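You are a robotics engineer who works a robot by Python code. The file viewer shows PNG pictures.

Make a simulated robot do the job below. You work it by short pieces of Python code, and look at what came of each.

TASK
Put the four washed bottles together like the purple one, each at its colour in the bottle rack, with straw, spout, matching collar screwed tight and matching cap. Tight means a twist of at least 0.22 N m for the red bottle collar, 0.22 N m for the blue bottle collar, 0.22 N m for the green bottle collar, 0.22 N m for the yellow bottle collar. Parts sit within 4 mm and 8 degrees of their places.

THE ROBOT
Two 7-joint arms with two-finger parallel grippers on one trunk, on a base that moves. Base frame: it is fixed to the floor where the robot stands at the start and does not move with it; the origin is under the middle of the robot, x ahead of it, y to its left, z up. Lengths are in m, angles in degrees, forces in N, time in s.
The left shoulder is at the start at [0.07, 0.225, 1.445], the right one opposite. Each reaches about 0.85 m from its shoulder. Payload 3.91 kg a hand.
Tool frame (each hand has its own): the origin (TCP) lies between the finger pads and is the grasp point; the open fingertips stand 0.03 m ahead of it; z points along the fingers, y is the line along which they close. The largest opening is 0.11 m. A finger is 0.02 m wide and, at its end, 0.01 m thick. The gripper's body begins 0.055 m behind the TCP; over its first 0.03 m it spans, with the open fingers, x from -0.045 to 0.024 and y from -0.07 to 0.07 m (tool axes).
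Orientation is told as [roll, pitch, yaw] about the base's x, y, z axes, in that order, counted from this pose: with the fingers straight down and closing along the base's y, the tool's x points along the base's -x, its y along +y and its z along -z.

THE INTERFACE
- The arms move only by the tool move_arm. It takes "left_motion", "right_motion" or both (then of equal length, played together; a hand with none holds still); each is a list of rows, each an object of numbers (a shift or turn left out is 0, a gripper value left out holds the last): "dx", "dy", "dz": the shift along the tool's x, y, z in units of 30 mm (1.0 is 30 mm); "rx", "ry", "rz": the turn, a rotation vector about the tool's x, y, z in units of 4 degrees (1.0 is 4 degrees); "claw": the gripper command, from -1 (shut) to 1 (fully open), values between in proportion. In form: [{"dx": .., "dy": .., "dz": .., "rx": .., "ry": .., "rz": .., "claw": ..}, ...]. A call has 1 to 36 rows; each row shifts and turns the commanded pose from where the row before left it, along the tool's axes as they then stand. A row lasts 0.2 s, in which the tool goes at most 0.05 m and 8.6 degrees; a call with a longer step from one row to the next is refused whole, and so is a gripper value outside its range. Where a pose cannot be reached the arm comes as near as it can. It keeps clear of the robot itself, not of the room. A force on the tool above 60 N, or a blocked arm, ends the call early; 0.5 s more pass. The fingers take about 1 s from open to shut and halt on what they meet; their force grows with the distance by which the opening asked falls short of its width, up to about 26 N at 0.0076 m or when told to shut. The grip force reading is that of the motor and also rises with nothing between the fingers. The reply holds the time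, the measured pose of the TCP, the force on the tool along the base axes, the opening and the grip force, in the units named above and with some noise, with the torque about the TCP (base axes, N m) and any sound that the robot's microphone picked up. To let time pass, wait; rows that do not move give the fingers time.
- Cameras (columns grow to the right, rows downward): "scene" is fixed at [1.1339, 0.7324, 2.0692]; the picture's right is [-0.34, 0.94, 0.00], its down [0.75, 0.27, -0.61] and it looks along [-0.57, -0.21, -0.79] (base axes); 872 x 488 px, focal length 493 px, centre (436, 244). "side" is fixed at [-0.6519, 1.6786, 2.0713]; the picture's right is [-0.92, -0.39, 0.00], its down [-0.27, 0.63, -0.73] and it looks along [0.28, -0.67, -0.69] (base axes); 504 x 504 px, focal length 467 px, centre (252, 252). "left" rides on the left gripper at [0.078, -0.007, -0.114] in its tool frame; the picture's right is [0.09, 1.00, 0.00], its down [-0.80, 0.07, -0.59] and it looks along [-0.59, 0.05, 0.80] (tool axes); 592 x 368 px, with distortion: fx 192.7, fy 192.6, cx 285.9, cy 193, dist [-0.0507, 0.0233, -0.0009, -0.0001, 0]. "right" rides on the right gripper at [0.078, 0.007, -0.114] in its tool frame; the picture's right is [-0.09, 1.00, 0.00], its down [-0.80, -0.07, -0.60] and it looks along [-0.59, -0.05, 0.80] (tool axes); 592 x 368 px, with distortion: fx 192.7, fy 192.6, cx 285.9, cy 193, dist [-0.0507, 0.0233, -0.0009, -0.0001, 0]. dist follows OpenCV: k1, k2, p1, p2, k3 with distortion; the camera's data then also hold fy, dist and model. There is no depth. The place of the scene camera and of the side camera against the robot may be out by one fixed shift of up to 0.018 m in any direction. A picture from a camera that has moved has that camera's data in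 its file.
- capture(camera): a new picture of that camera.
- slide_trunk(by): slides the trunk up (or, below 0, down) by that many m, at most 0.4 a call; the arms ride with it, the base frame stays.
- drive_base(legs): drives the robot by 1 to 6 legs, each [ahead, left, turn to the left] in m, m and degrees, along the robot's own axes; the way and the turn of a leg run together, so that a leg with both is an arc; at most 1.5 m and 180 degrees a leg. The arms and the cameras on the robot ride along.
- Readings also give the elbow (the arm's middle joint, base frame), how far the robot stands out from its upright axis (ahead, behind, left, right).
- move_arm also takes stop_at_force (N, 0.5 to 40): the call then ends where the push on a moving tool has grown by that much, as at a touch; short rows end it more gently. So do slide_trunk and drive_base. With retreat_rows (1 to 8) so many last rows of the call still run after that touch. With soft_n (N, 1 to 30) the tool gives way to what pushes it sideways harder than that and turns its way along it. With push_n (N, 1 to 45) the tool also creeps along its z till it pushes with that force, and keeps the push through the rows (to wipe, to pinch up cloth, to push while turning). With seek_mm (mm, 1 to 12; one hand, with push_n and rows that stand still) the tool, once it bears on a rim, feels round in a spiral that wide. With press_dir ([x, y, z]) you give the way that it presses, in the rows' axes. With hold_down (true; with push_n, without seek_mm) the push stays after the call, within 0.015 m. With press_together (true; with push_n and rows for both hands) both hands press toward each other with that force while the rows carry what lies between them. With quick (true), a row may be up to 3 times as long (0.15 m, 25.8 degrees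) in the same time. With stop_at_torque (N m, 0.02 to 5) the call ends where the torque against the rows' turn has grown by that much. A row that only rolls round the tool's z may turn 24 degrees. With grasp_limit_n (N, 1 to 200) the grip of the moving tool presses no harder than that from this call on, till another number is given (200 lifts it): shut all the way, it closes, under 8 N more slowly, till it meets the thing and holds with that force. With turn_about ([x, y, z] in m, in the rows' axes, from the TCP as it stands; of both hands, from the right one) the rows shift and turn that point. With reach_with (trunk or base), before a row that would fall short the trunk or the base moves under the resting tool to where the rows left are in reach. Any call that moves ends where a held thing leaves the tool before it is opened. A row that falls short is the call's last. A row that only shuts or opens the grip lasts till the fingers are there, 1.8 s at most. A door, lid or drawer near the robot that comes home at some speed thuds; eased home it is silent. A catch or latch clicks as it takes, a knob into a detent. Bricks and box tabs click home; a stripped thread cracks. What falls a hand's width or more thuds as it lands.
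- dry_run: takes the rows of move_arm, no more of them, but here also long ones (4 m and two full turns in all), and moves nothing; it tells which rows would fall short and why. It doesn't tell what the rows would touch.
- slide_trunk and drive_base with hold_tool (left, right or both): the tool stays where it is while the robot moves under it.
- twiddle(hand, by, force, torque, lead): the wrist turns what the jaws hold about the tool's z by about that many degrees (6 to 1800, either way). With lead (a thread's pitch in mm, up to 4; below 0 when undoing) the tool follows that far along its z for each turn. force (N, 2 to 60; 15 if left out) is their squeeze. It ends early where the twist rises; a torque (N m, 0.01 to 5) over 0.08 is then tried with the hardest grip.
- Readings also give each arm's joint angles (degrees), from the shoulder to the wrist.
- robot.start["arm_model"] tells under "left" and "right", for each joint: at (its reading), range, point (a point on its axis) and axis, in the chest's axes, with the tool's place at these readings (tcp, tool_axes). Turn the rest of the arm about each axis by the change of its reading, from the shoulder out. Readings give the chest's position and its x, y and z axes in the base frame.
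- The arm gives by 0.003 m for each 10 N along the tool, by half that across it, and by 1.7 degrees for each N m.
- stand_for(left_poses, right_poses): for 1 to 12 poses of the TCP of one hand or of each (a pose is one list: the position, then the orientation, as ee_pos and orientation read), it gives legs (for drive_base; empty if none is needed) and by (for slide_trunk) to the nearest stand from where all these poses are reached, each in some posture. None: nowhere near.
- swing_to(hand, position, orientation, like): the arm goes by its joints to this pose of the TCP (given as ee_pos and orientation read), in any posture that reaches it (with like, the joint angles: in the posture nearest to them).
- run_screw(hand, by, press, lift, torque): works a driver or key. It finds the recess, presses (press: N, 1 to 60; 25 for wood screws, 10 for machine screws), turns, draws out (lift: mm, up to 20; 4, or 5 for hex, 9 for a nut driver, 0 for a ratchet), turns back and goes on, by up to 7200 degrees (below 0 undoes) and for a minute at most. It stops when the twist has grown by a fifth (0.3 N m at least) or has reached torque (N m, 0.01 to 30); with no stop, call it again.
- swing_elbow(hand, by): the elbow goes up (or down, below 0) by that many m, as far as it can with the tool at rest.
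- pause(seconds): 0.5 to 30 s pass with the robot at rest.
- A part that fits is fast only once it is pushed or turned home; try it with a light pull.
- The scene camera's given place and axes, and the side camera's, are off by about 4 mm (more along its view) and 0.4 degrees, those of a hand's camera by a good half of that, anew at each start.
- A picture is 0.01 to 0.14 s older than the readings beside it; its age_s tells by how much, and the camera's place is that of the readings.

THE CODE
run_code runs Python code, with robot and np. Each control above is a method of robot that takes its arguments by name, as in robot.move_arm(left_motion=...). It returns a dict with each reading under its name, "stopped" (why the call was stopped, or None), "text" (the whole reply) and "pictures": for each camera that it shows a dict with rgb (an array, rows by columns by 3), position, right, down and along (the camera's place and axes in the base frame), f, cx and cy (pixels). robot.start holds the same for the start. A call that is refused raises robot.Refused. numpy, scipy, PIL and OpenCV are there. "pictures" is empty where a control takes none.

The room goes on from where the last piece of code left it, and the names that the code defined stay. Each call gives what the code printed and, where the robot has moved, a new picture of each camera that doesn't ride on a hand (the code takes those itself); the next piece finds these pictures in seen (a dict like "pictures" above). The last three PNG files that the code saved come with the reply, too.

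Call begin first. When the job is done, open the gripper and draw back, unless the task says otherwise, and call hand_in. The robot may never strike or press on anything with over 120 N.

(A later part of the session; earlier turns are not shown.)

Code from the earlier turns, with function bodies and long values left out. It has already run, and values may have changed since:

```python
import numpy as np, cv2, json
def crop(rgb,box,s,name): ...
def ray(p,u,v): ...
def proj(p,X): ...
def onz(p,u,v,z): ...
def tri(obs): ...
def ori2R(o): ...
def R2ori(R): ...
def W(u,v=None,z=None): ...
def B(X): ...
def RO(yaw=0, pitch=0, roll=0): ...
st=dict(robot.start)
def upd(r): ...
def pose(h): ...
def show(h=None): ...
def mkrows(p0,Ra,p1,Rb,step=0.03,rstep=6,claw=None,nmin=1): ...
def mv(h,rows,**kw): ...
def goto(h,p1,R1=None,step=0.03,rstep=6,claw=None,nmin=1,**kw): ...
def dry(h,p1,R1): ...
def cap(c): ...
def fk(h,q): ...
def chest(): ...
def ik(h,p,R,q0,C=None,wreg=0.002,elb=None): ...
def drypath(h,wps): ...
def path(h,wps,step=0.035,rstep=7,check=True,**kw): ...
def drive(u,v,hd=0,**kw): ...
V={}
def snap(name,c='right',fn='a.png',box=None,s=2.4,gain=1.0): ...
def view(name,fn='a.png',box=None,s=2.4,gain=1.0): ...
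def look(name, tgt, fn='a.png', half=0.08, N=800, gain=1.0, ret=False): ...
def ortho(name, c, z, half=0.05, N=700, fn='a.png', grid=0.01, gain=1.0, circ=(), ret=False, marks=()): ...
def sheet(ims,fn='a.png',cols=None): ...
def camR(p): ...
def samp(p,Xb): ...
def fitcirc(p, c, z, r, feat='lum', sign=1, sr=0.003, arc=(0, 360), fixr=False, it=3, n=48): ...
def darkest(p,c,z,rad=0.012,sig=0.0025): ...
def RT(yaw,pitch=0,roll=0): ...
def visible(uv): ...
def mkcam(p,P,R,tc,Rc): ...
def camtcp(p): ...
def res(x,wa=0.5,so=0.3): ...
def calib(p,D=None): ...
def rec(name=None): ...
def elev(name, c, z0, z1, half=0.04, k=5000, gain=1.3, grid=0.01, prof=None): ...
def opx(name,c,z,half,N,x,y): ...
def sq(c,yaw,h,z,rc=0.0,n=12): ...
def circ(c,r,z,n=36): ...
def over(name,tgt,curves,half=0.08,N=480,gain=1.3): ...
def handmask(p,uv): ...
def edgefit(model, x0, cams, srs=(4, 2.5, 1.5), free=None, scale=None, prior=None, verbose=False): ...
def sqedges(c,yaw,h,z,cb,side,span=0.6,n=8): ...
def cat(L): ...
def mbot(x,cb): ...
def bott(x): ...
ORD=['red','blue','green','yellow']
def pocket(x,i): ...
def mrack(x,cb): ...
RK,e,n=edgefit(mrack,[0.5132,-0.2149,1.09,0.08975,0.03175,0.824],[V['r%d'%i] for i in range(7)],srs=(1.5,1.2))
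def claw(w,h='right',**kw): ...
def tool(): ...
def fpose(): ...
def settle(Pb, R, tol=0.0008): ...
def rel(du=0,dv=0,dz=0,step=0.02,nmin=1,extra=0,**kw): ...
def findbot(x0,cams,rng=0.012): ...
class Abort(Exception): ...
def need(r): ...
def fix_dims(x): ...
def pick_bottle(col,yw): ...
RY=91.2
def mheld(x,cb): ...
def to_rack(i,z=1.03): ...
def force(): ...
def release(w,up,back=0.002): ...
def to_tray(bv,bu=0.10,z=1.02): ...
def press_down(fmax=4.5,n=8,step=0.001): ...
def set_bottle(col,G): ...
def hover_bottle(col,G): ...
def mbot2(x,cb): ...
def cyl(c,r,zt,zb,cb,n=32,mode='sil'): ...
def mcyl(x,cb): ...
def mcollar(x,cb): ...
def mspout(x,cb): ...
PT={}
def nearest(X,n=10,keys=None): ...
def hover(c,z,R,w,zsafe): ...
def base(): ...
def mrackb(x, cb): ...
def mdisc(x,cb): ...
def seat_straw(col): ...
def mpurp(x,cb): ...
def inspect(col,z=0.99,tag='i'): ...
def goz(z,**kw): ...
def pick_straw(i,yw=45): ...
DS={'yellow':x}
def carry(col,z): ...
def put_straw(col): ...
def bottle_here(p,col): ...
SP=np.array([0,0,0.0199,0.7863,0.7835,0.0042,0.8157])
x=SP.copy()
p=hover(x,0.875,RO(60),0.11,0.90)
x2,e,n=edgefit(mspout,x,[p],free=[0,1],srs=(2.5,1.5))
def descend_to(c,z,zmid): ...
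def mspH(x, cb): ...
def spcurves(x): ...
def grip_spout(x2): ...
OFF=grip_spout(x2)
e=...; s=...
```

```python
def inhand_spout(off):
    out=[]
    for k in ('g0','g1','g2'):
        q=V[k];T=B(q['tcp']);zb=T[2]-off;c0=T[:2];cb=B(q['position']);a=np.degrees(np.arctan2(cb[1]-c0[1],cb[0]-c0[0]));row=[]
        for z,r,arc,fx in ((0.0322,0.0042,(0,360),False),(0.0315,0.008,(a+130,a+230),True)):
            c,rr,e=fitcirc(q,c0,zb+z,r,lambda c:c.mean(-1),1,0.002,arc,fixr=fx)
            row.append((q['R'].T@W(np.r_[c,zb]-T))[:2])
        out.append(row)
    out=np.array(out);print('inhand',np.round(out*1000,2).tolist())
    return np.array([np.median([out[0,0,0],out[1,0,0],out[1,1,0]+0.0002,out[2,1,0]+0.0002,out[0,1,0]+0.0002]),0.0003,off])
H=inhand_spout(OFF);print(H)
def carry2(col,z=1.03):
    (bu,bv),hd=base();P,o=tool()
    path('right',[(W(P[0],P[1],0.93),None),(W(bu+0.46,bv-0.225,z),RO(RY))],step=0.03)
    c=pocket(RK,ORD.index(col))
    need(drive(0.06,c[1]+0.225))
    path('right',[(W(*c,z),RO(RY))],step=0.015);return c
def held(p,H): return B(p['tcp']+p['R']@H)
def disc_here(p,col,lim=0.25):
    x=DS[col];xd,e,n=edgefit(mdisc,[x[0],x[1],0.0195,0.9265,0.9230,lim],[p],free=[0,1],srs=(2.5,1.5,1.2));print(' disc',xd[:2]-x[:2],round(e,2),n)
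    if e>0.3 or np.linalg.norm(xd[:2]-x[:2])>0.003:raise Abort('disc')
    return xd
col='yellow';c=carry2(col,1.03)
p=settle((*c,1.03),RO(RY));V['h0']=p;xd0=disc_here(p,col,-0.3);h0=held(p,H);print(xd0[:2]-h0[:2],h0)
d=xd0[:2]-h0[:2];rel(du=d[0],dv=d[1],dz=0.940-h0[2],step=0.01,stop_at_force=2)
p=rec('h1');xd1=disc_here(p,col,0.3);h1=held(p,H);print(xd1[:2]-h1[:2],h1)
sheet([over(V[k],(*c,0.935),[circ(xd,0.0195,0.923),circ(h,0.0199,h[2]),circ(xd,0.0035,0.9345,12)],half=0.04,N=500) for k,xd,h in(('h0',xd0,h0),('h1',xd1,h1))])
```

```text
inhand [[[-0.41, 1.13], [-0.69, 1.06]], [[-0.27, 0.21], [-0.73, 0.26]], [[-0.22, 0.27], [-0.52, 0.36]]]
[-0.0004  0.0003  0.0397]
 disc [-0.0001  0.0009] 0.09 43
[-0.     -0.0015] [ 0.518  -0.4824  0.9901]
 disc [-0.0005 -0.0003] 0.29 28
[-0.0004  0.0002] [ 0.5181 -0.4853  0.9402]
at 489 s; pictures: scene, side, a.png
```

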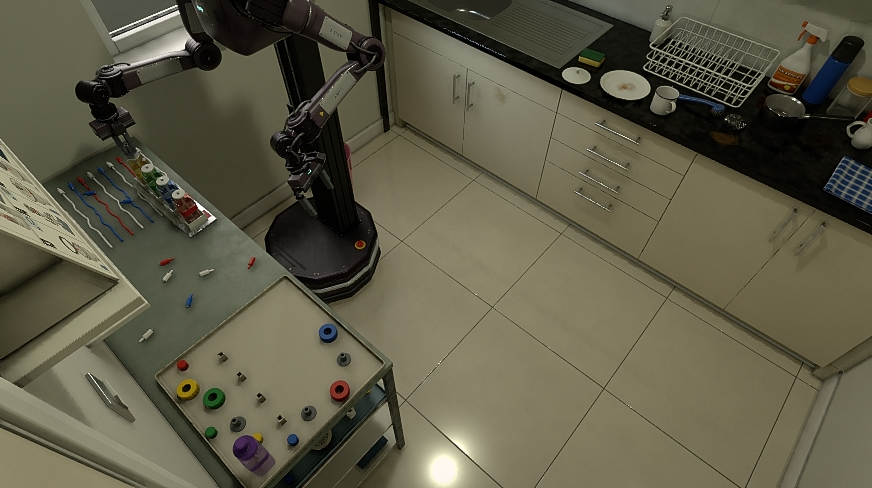

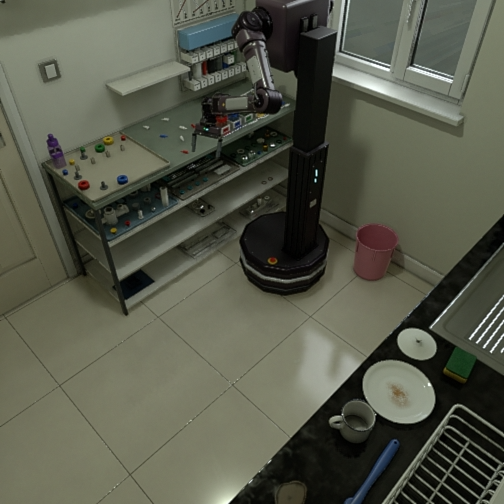

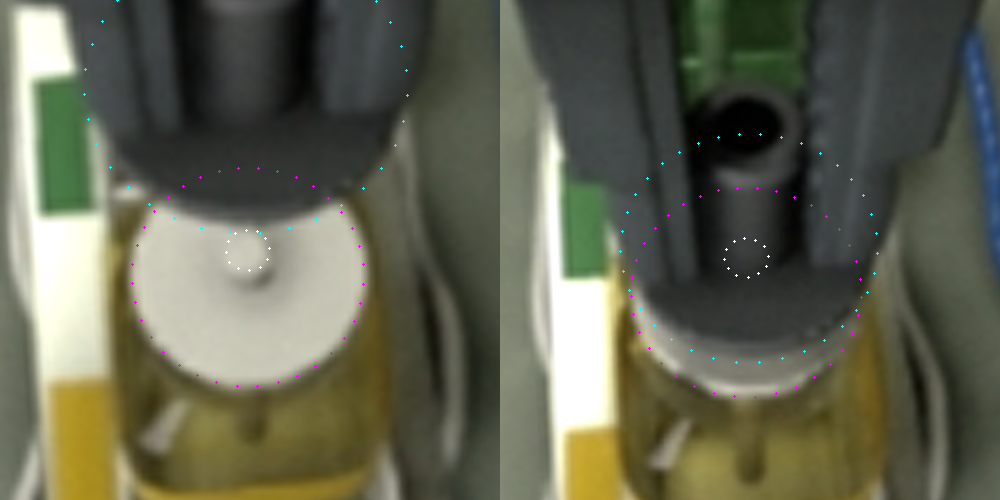

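```python
rel(du=-0.0003,dv=0.0001,dz=-0.003)
r=rel(dz=-0.016,step=0.0007,stop_at_force=2);p=rec('h2');print(held(p,H));show('right')
sheet([over(p,(*c,0.935),[circ(xd1,0.0195,0.923)],half=0.04,N=400)])
```

```text
STOP: stopped in row 19 (right hand): the force on the tool changed by as much as was asked; the commanded pose now lies on the row's line, as far along as the tool got
[ 0.5186 -0.4854  0.9248]
right B [ 0.5189 -0.4852  0.9644] ori [-0.2  0.  91.1] F [0.5, 0.1, -0.9] T [0.0, -0.03, 0.0] w 0.0151 gf 26.3 q [3.7, -2.0, 8.5, 91.0, -30.8, -94.8, -68.9]
  t 493.8 base [ 0.0574 -0.2581] -0.1 chest z 1.4456 stopped stopped in row 19 (right hand): the force on the tool changed by as much as was asked; the commanded pose now lies on the row's line, as far along as the tool got
at 494 s; pictures: scene, side, a.png
```

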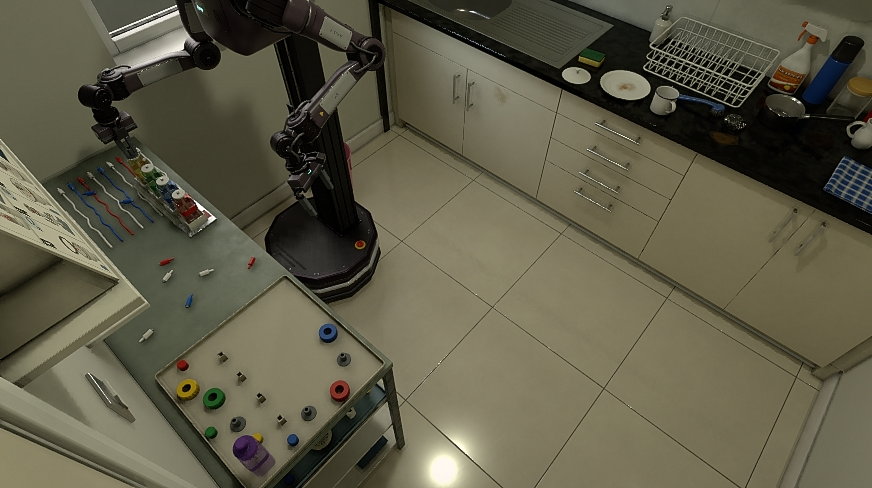

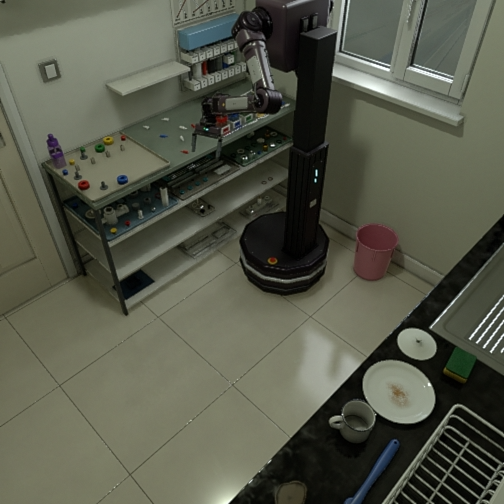

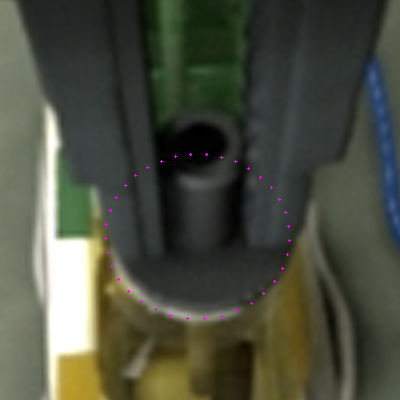

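```python
SS={}
def finish_spout(col):
    c=pocket(RK,ORD.index(col))
    press_down(4,5);rel(dz=0.002);claw(0.032);need(rel(dz=0.045));claw(0.11)
    L=inspect(col,1.02);x,e,n=edgefit(lambda x,cb:mspout([x[0],x[1],0.0199,x[2]+0.0028,x[2],0.0042,x[2]+0.0322],cb),[*c,0.926],L,srs=(2.5,1.5));print('SPOUT',x,x[:2]-c,round(e,2),n);SS[col]=x
    sheet([over(p,(*c,0.935),[circ(x,0.0199,x[2]),circ(x,0.0042,x[2]+0.0322,12)],half=0.04,N=350) for p in L],'c.png')
finish_spout('yellow')
def pick_spout(i,yw):
    x=SP.copy();x[:2]=PT['spout%d'%i][:2]
    p=hover(x,0.875,RO(yw),0.11,0.90);V['pre']=p
    x2,e,n=edgefit(mspout,x,[p],free=[0,1],srs=(2.5,1.5));print('check',x2[:2]-x[:2],round(e,2),n)
    sheet([over(p,x[[0,1,3]],[circ(x2,x[2],x[3]),circ(x2,x[5],x[6])],half=0.05,N=400)],'b.png')
    if np.linalg.norm(x2[:2]-x[:2])>0.003 or e>0.35:raise Abort('spout moved')
    off=grip_spout(x2);return inhand_spout(off)
to_tray(0.75,0.08,1.03)
H=pick_spout(1,60);print(H)
```

```text
pressed [ 0.5198 -0.4853  0.9665] [-1.2828 -0.2904  5.9   ] [ 0.0544  0.1074 -0.01  ]
SPOUT [ 0.5185 -0.4851  0.9278] [ 0.0001 -0.001 ] 0.35 82
off target by 0.0049 0.4
check [ 0.     -0.0004] 0.2 41
at [0.5173 0.5261 0.8236]
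w 0.0158 [0.1, -0.3, 1.0]
[-2.2563  0.7926 40.4495] 0.19 41 | [-2.7198  0.734  41.5844] 0.16 41 | 
[-1.4639  0.2519 40.4492] 0.21 42 | [-2.2829  0.1592 42.5318] 0.16 42 | 
[-1.0274  0.1157 40.4513] 0.35 26 | [-4.5141  0.207  45.8684] 0.28 31 | 
inhand [[[-0.66, 0.74], [1.57, -0.01]], [[-0.82, -0.01], [-1.38, 0.47]], [[-0.64, 0.23], [-1.15, 0.26]]]
[-0.0008  0.0003  0.0405]
at 523 s; pictures: scene, side, c.png, b.png
```

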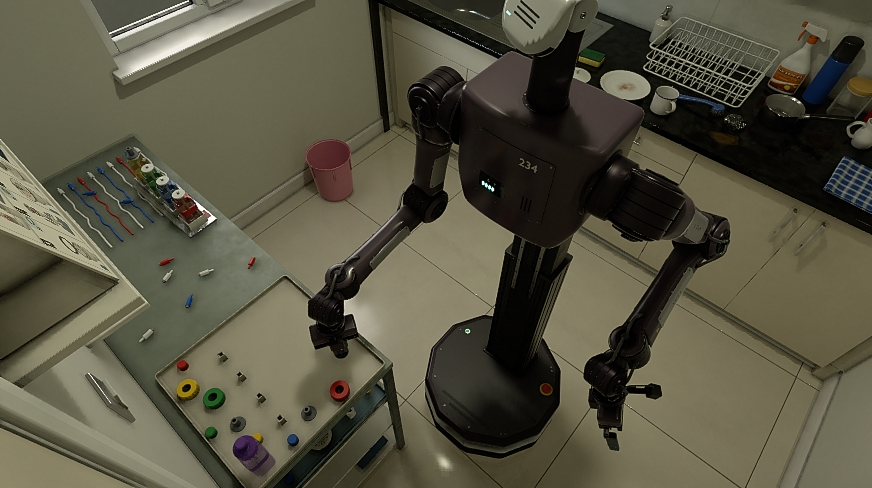

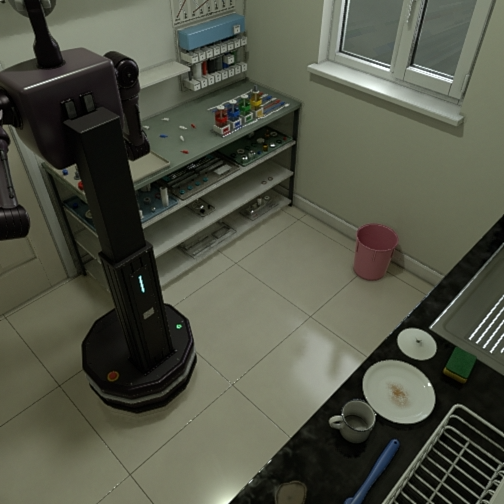

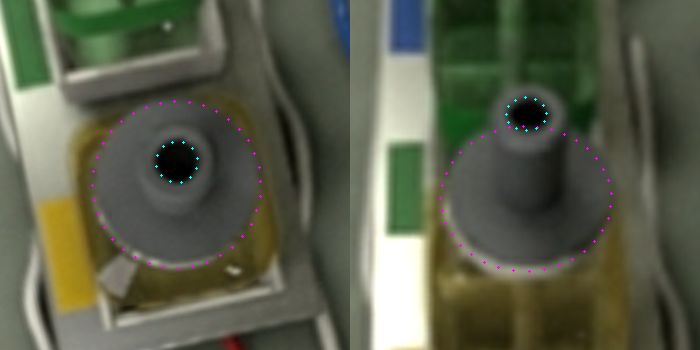

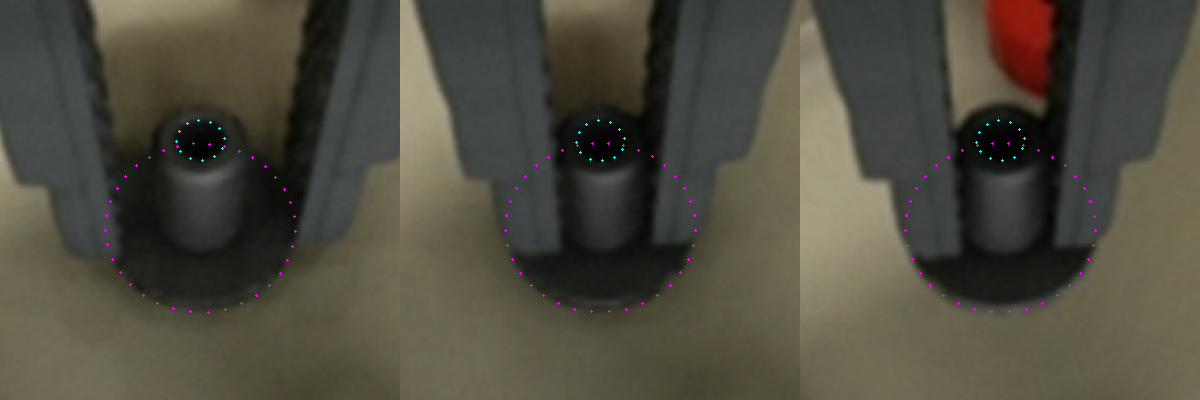

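```python
def put_spout(col,H,far=False):
    c=carry2(col,1.03) if not far else pocket(RK,ORD.index(col))
    p=settle((*c,1.03),RO(RY));V['h0']=p;xd0=disc_here(p,col,-0.3);h0=held(p,H);print(xd0[:2]-h0[:2],h0)
    d=xd0[:2]-h0[:2];need(rel(du=d[0],dv=d[1],dz=0.941-h0[2],step=0.01,stop_at_force=2))
    p=rec('h1');xd1=disc_here(p,col,0.3);h1=held(p,H);d=xd1[:2]-h1[:2];print(d,h1)
    ims=[over(V[k],(*c,0.935),[circ(xd,0.0195,0.923),circ(h,0.0199,h[2])],half=0.04,N=350) for k,xd,h in(('h0',xd0,h0),('h1',xd1,h1))];sheet(ims)
    rel(du=d[0]*0.75,dv=d[1]*0.6,dz=-0.003)
    r=rel(dz=-0.018,step=0.0007,stop_at_force=2);p=rec('h2');h=held(p,H);print('stop',h)
    sheet(ims+[over(p,(*c,0.935),[circ(xd1,0.0195,0.923)],half=0.04,N=350)])
    if not 0.9225<h[2]<0.929:raise Abort('spout high')
    finish_spout(col)
def disc_here(p,col,lim=0.25):
    x=DS[col];xd,e,n=edgefit(mdisc,[x[0],x[1],0.0195,0.9265,0.9230,lim],[p],free=[0,1],srs=(2.5,1.5,1.2));print(' disc',xd[:2]-x[:2],round(e,2),n)
    if e>0.42 or np.linalg.norm(xd[:2]-x[:2])>0.003:raise Abort('disc')
    return xd
put_spout('green',H)
```

```text
off target by 0.0037 0.2
 disc [0.0016 0.0005] 0.1 43
[-0.0009 -0.001 ] [ 0.5183 -0.3931  0.9901]
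 disc [0.0002 0.0008] 0.19 29
[0.001  0.0009] [ 0.5149 -0.3946  0.94  ]
STOP: stopped in row 18 (right hand): the force on the tool changed by as much as was asked; the commanded pose now lies on the row's line, as far along as the tool got
stop [ 0.5176 -0.394   0.9259]
pressed [ 0.5172 -0.3937  0.9656] [-1.2236  0.3778  7.2   ] [-0.0217  0.1097 -0.03  ]
off target by 0.0035 0.2
SPOUT [ 0.5159 -0.393   0.9249] [-0.0006  0.0013] 0.33 80
at 549 s; pictures: scene, side, a.png, c.png
```

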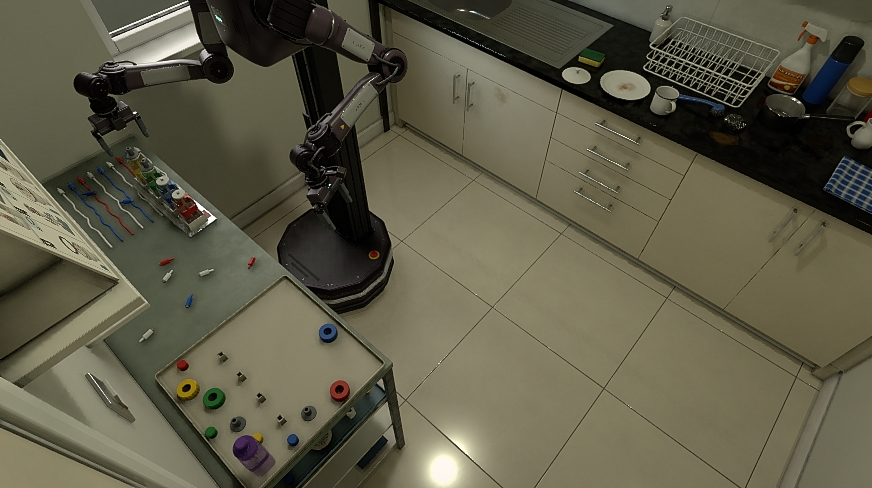

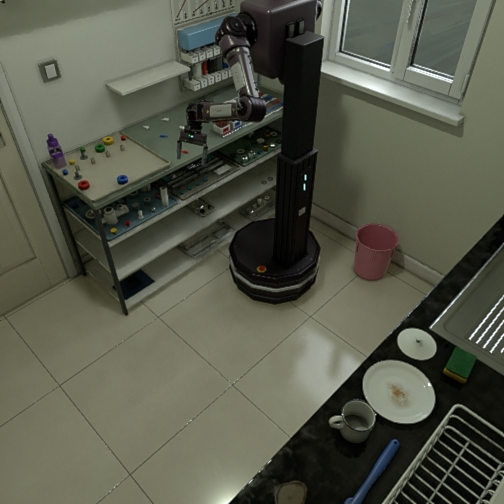

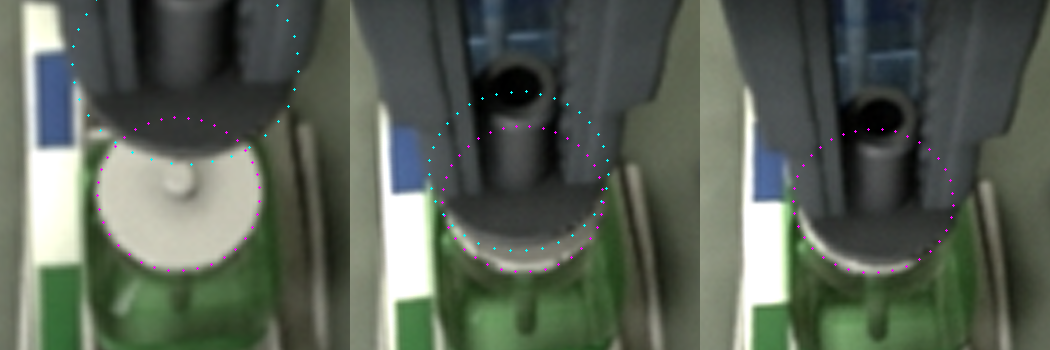

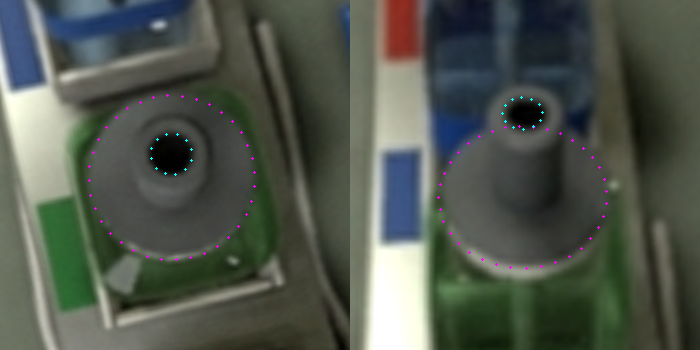

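```python
def rb(a,l,z):
    (bu,bv),hd=base();t=np.radians(hd);return W(bu+a*np.cos(t)-l*np.sin(t),bv+a*np.sin(t)+l*np.cos(t),z)
def trunk_to(z):
    d=z-st['chest position'][2]
    if abs(d)>0.008:
        r=upd(robot.slide_trunk(by=float(min(d,st['trunk travel left (down, up)'][1]))));need(r)
def go_tray(bu,bv,hd=0,chest=1.445):
    P,o=tool()
    path('right',[(W(P[0],P[1],max(P[2],1.03)),None),(rb(0.42,-0.225,1.03),RO(RY))])
    need(drive(min(bu,0.11),bv,hd))
    if bu>0.11:need(drive(bu,bv,hd))
    trunk_to(chest);show('right')
def carry2(col,z=1.03):
    (bu,bv),hd=base();P,o=tool();dzc=1.445-st['chest position'][2];zc=max(z-dzc,0.88)
    path('right',[(W(P[0],P[1],max(P[2],min(0.93,zc))),None),(rb(0.46,-0.225,zc),RO(hd+70)),(rb(0.46,-0.225,zc),RO(hd+RY))],step=0.03)
    trunk_to(1.445)
    if abs(hd)>3:need(drive(0.09,bv,0))
    c=pocket(RK,ORD.index(col))
    need(drive(0.06,c[1]+0.225))
    path('right',[(W(*c,z),RO(RY))],step=0.015);return c
go_tray(0.135,0.72,25)
H=pick_spout(2,60);print(H);show('right')
```

```text
right B [0.611  0.7008 1.0273] ori [  0.4   0.2 116.7] F [0.6, -0.1, -0.1] T [0.0, 0.0, 0.01] w 0.1099 gf 0.1 q [-1.9, -9.7, 11.6, 107.6, -33.7, -106.6, -71.5]
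  t 558.4 base [0.1362 0.7176] 24.8 chest z 1.4451 stopped None
check [-0.0006 -0.0002] 0.26 41
at [0.6781 0.5689 0.8228]
w 0.015 [0.1, 0.7, 0.6]
[-0.9105  0.8686 39.4681] 0.19 41 | [-1.4941  0.7638 40.876 ] 0.21 41 | 
[-0.387   0.133  39.4687] 0.29 42 | [-1.7499  0.101  43.0179] 0.18 42 | 
[-2.3245  0.192  39.4639] 0.23 36 | [-4.4929  0.1476 46.4051] 0.46 38 | 
inhand [[[-0.64, 0.91], [2.31, -1.18]], [[1.77, 0.1], [0.14, -0.12]], [[1.77, 0.1], [0.16, 0.23]]]
[0.0004 0.0003 0.0395]
right B [0.6763 0.57   0.8734] ori [ 0.1  0.2 60. ] F [-0.2, 0.8, -0.7] T [0.0, 0.02, -0.01] w 0.015 gf 26.0 q [1.9, 3.3, 21.5, 76.6, -12.8, -79.4, -44.3]
  t 569.7 base [0.1361 0.7176] 24.8 chest z 1.4458 stopped None
at 570 s; pictures: scene, side, b.png
```

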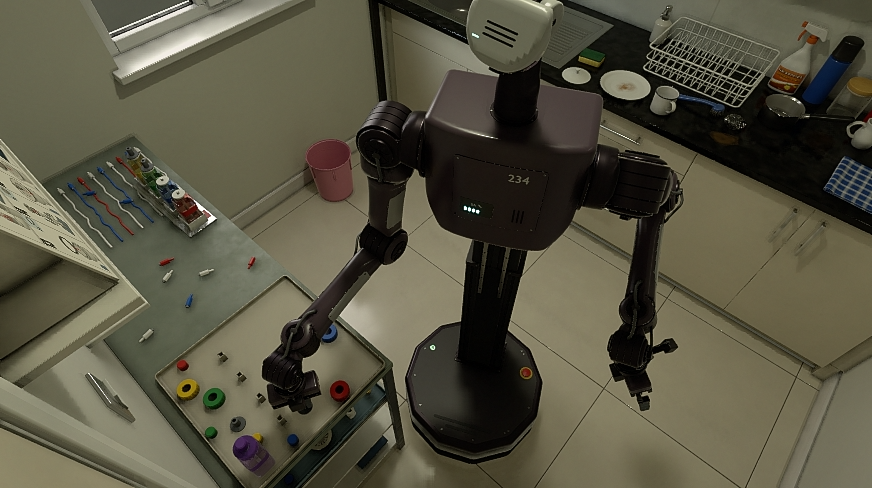

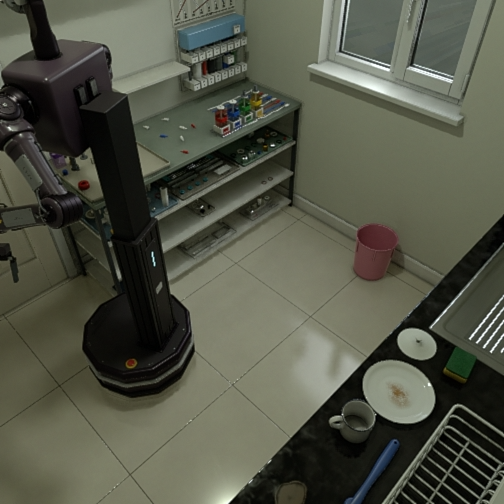

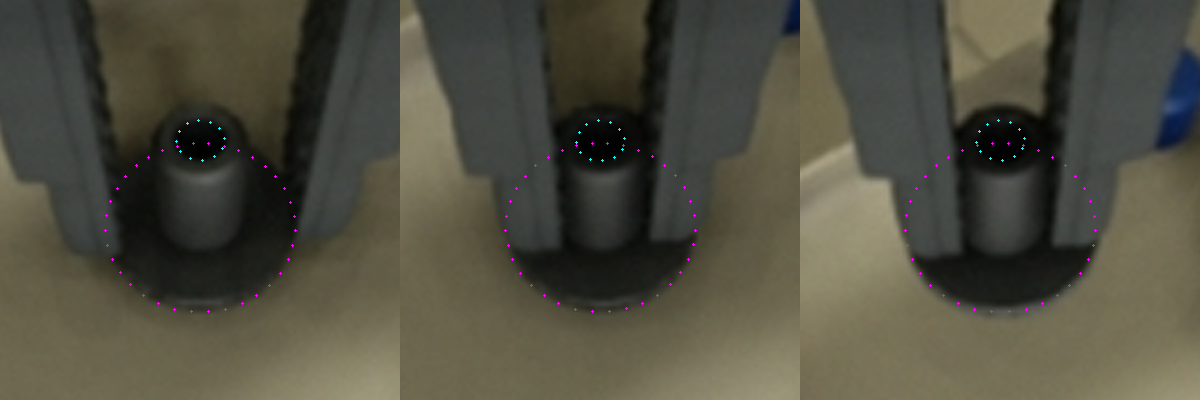

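```python
H[0]=-0.0001
put_spout('blue',H)
```

```text
disc [0.0004 0.0005] 0.1 43
[0.0001 0.0002] [ 0.5149 -0.3045  0.9902]
 disc [-0.0002 -0.0002] 0.2 29
[ 0.0004 -0.0005] [ 0.5139 -0.3044  0.9412]
STOP: stopped in row 21 (right hand): the force on the tool changed by as much as was asked; the commanded pose now lies on the row's line, as far along as the tool got
stop [ 0.5147 -0.3042  0.9258]
pressed [ 0.5146 -0.304   0.9657] [ 0.6851 -0.375   4.9   ] [ 0.0186  0.0073 -0.01  ]
SPOUT [ 0.5145 -0.3042  0.9252] [-0.0001  0.0003] 0.46 79
at 600 s; pictures: scene, side, a.png, c.png
```

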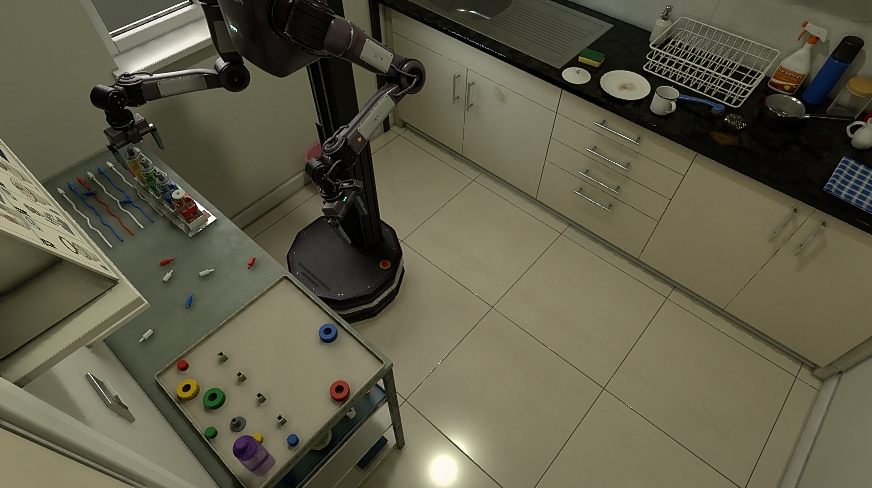

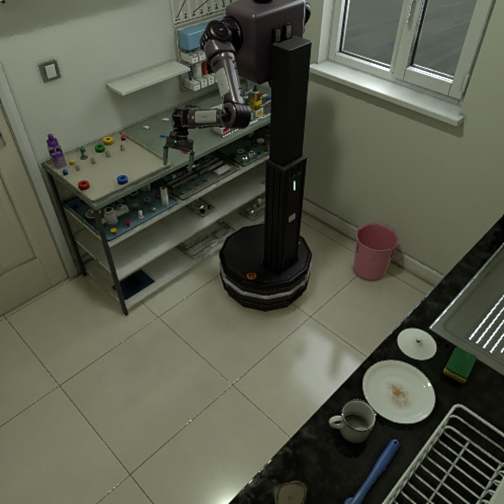

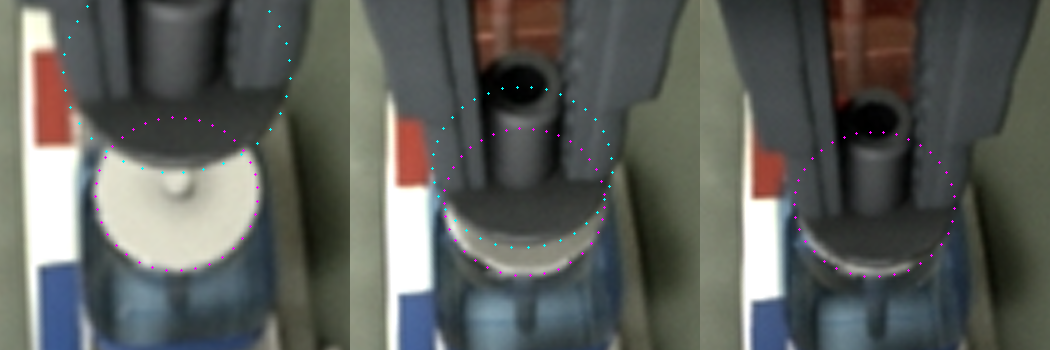

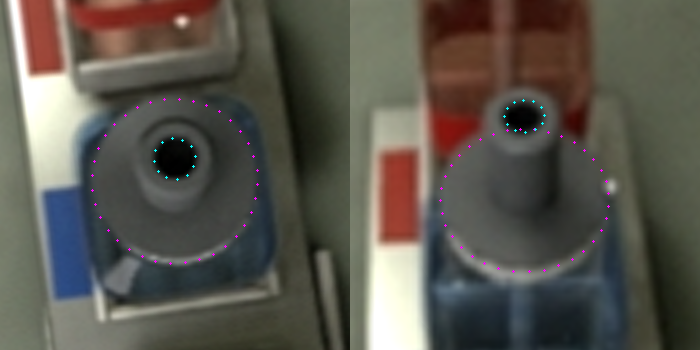

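```python
for u,v in ((100,436),(400,416),(700,391),(940,374)): print('wall',B(onz(V['u0'],u/2.4,v/2.4,0.782)))
go_tray(0.135,0.58,45,1.36)
p=hover((0.74,0.42),0.95,RO(80),0.11,0.95);V['w0']=p;show('right');print(B(st['right_elbow']))
path('right',[(W(0.70,0.36,0.97),RO(-20,-35))]);p=rec('w1');crop(p['rgb'],(0,0,592,368),2,'a.png')
```

```text
wall [ 0.9186 -0.2232  0.782 ]
wall [0.9237 0.0783 0.782 ]
wall [0.9234 0.3661 0.782 ]
wall [0.9251 0.5847 0.782 ]
off target by 0.0034 0.4
right B [0.5831 0.7223 0.947 ] ori [  0.3   0.3 137.1] F [0.3, -0.1, 0.3] T [0.01, 0.0, 0.0] w 0.1097 gf 0.0 q [-2.2, -10.5, 12.4, 108.4, -35.7, -107.2, -70.4]
  t 610.6 base [0.1312 0.5806] 45.3 chest z 1.3619 stopped None
right B [0.7418 0.4192 0.9495] ori [ 0.  -0.3 79.6] F [0.0, -0.7, -1.1] T [-0.03, 0.01, 0.02] w 0.1097 gf 0.1 q [7.2, 2.2, 59.2, 99.2, -18.1, -105.4, -76.0]
  t 614.6 base [0.1312 0.5806] 45.3 chest z 1.3628 stopped None
[0.3972 0.4853 1.0691]
at 620 s; pictures: scene, side, a.png
```

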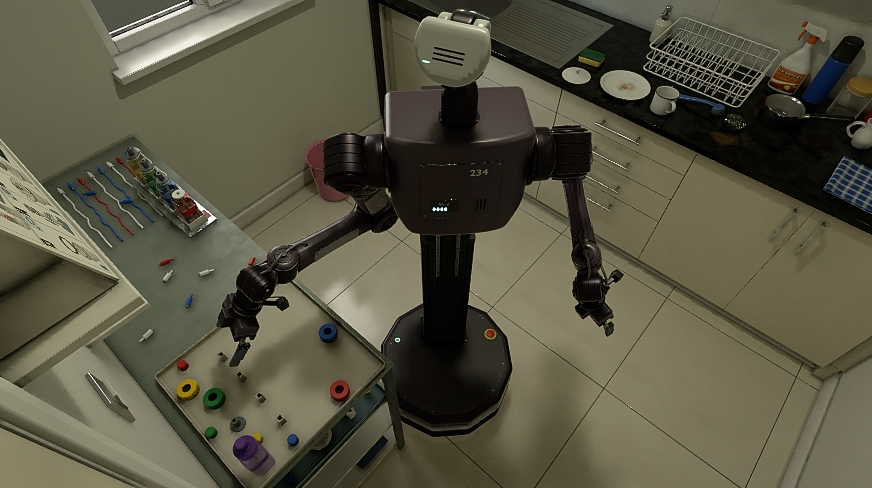

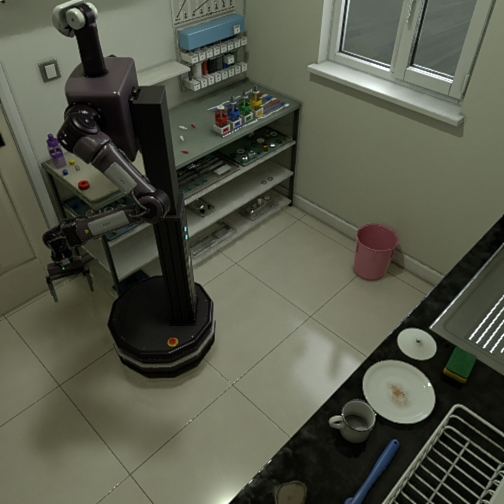

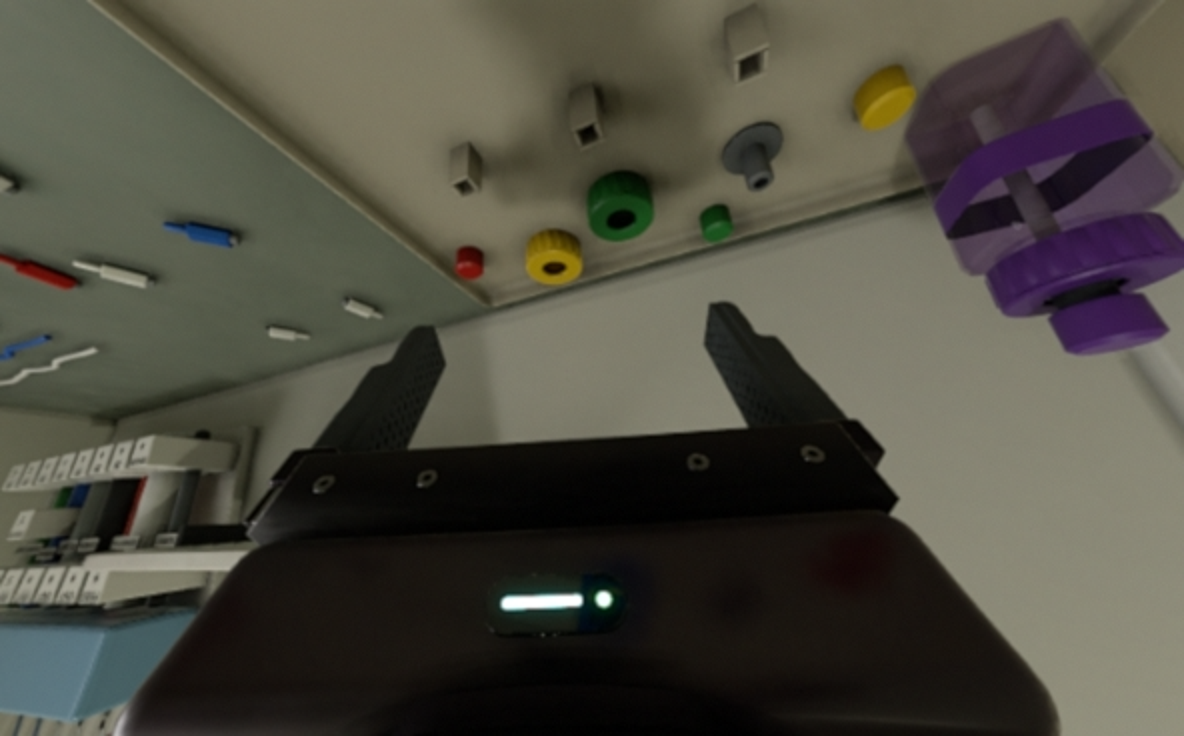

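```python
path('right',[(W(0.73,0.40,0.94),RO(20,-25)),(W(0.75,0.43,0.91),RO(80))]);show('right')
H=pick_spout(3,80);print(H);show('right')
```

```text
right B [0.7506 0.4302 0.9093] ori [ 0.3  0.1 79.7] F [0.8, 0.7, -0.5] T [0.01, -0.02, 0.03] w 0.1097 gf 0.0 q [15.6, 5.8, 69.9, 84.1, -68.8, -103.7, -35.7]
  t 623.8 base [0.1312 0.5806] 45.3 chest z 1.3613 stopped None
check [-0.0002 -0.0001] 0.11 41
at [0.8139 0.4542 0.8238]
w 0.0158 [-0.1, -0.9, 0.8]
[-2.3953  0.0493 40.1041] 0.22 40 | [-3.2595 -0.0404 42.3131] 0.15 40 | 
[-1.6648  0.1475 40.1057] 0.13 40 | [-2.5176  0.0496 42.3557] 0.08 40 | 
[-2.0971  0.2232 40.1046] 0.21 36 | [-3.3952  0.0814 43.5968] 0.17 39 | 
inhand [[[-1.75, 0.39], [-1.79, 0.51]], [[-0.78, 0.49], [-1.16, -0.06]], [[-0.46, 1.75], [-1.0, 0.14]]]
[-0.001   0.0003  0.0401]
right B [0.8135 0.4539 0.8759] ori [ 0.   0.1 79.7] F [0.3, -0.3, -0.4] T [0.0, -0.05, 0.0] w 0.0158 gf 26.1 q [13.3, 21.4, 50.4, 63.5, -58.5, -86.7, -29.4]
  t 632.9 base [0.1312 0.5806] 45.3 chest z 1.3613 stopped None
at 633 s; pictures: scene, side, b.png
```

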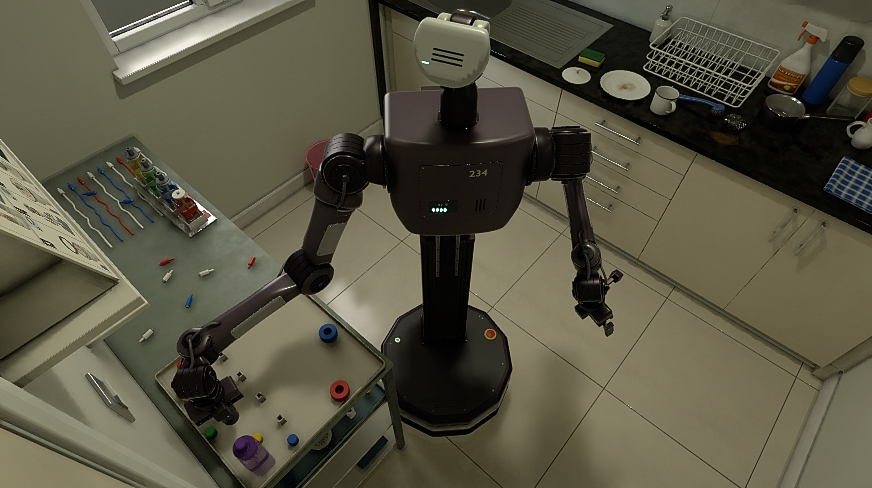

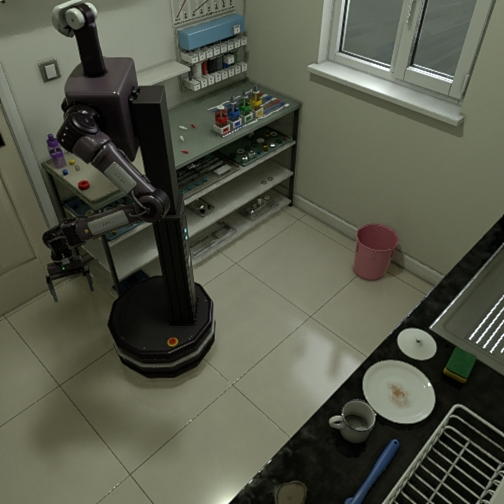

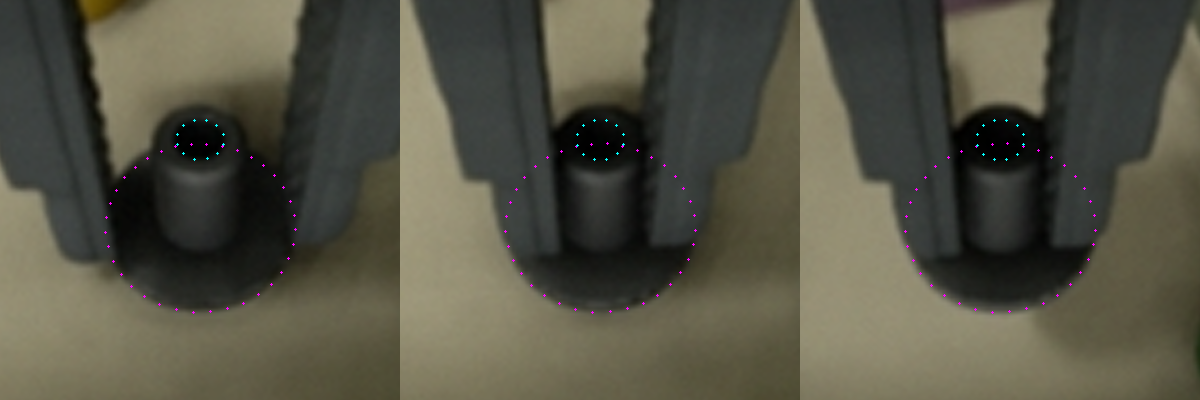

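```python
path('right',[(W(0.80,0.45,0.91),None),(W(0.69,0.47,0.93),RO(85))])
put_spout('red',H)
```

```text
off target by 0.0048 0.3
off target by 0.0038 0.3
off target by 0.0031 0.4
 disc [0.0005 0.0008] 0.1 43
[0.001  0.0005] [ 0.5122 -0.2141  0.9906]
 disc [-0.0002  0.0006] 0.22 29
[ 0.0006 -0.0004] [ 0.512  -0.2134  0.9403]
STOP: stopped in row 20 (right hand): the force on the tool changed by as much as was asked; the commanded pose now lies on the row's line, as far along as the tool got
stop [ 0.5136 -0.2137  0.926 ]
pressed [ 0.5131 -0.2146  0.965 ] [-0.3722 -0.1466  4.1   ] [-0.0409 -0.0054  0.    ]
off target by 0.0039 0.7
SPOUT [ 0.5124 -0.2135  0.9265] [-0.0003  0.001 ] 0.35 75
at 665 s; pictures: scene, side, a.png, c.png
```

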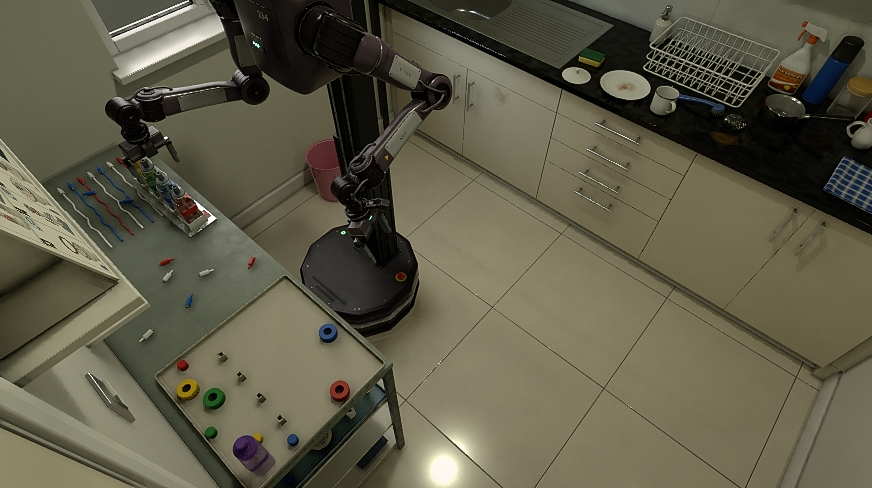

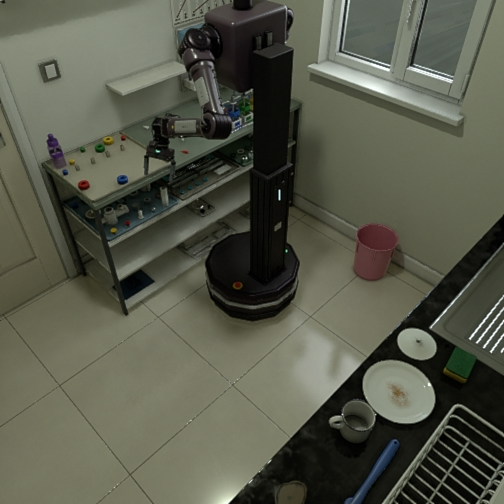

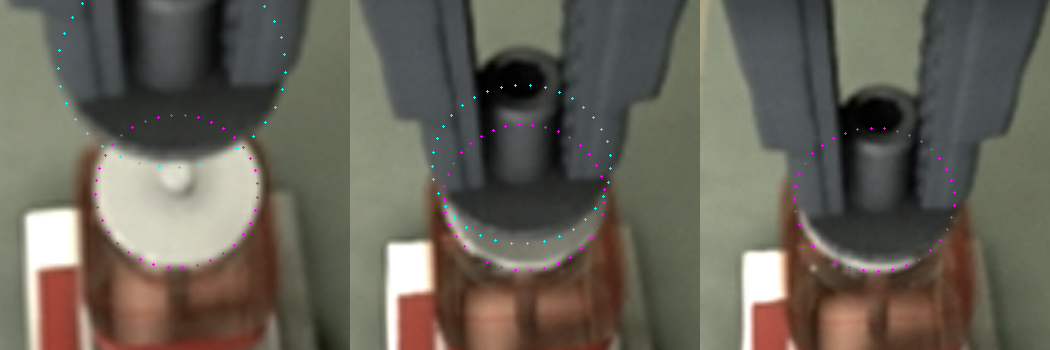

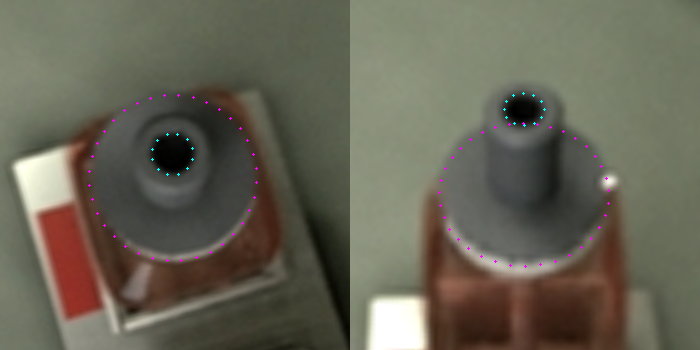

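```python
CO=np.array([0,0,0.0248,0.807,0.784,0.0108])
def mcoH(x,cb):
    P,T,U=cyl(x[:2],0.0248,x[2]+0.023,x[2],cb,72);d=cb[:2]-x[:2];d/=np.linalg.norm(d)
    return cat([(P,T,np.abs((P[:,:2]-x[:2])@d/0.0248)>0.55),cyl(x[:2],0.0108,x[2]+0.023,0,cb,32,'all')])
def cocurves(x): return [circ(x,0.0248,x[2]),circ(x,0.0248,x[2]+0.023),circ(x,0.0108,x[2]+0.023,18)]
def pick_collar(col,yw,w=0.066,zg=0.8195):
    x=CO.copy();x[:2]=PT['collar'+col][:2]
    p=hover(x,0.875,RO(yw),0.11 if x[0]<0.83 else w,0.90);V['pre']=p
    x2,e,n=edgefit(mcollar,x,[p],free=[0,1],srs=(2.5,1.5));print('check',x2[:2]-x[:2],round(e,2),n)
    sheet([over(p,x[[0,1,3]],cocurves([*x2[:2],0.784]),half=0.05,N=400)],'b.png')
    if np.linalg.norm(x2[:2]-x[:2])>0.003 or e>0.4:raise Abort('collar moved')
    if abs(st['right_grip_width']-w)>0.002:claw(w)
    g=descend_to(x2,zg,0.846)
    claw(0.0);g1=rec('g1');print('w',st['right_grip_width'],st['right_wrist_force'])
    if not 0.046<st['right_grip_width']<0.053:raise Abort('width')
    need(rel(dz=0.05,step=0.01,stop_at_force=5));g2=rec('g2');ims=[];Hs=[]
    off=0.5*(B(g['tcp'])[2]+B(g1['tcp'])[2])-0.784
    for q in (g,g1,g2):
        T=B(q['tcp']);xs,e,n=edgefit(mcoH,[T[0],T[1],T[2]-off],[q],free=[0,1],srs=(2.5,1.5));Hs.append(q['R'].T@W(xs-T));print(Hs[-1]*1000,round(e,2),n)
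        ims.append(over(q,xs+[0,0,0.015],cocurves(xs),half=0.045,N=400))
    sheet(ims,'b.png');return (Hs[1]+Hs[2])/2
go_tray(0.12,0.78,10)
H=pick_collar('red',88);print(H);show('right')
```

```text
right B [0.5753 0.6431 1.0291] ori [  0.1   0.2 102. ] F [-0.7, -0.6, -0.5] T [0.02, 0.02, 0.02] w 0.1096 gf 0.1 q [-3.5, -4.6, 5.4, 109.4, -16.0, -106.0, -81.7]
  t 672.7 base [0.1155 0.7825] 10.6 chest z 1.4414 stopped None
check [-0.0006 -0.001 ] 0.19 48
at [0.5858 0.5884 0.8196]
w 0.0488 [0.6, -0.8, 0.7]
[-1.3199  0.3319 34.9893] 0.28 76
[-0.8642  0.1408 34.9826] 0.3 76
[-0.6049  0.2241 34.9812] 0.16 69
[-0.0007  0.0002  0.035 ]
right B [0.5851 0.5907 0.868 ] ori [ 0.2 -0.3 87.8] F [0.1, -0.4, -0.1] T [0.0, 0.0, -0.02] w 0.0488 gf 25.8 q [-2.8, 1.5, 9.2, 82.5, -12.8, -79.8, -73.5]
  t 683.0 base [0.1154 0.7824] 10.6 chest z 1.4421 stopped None
at 683 s; pictures: scene, side, b.png
```

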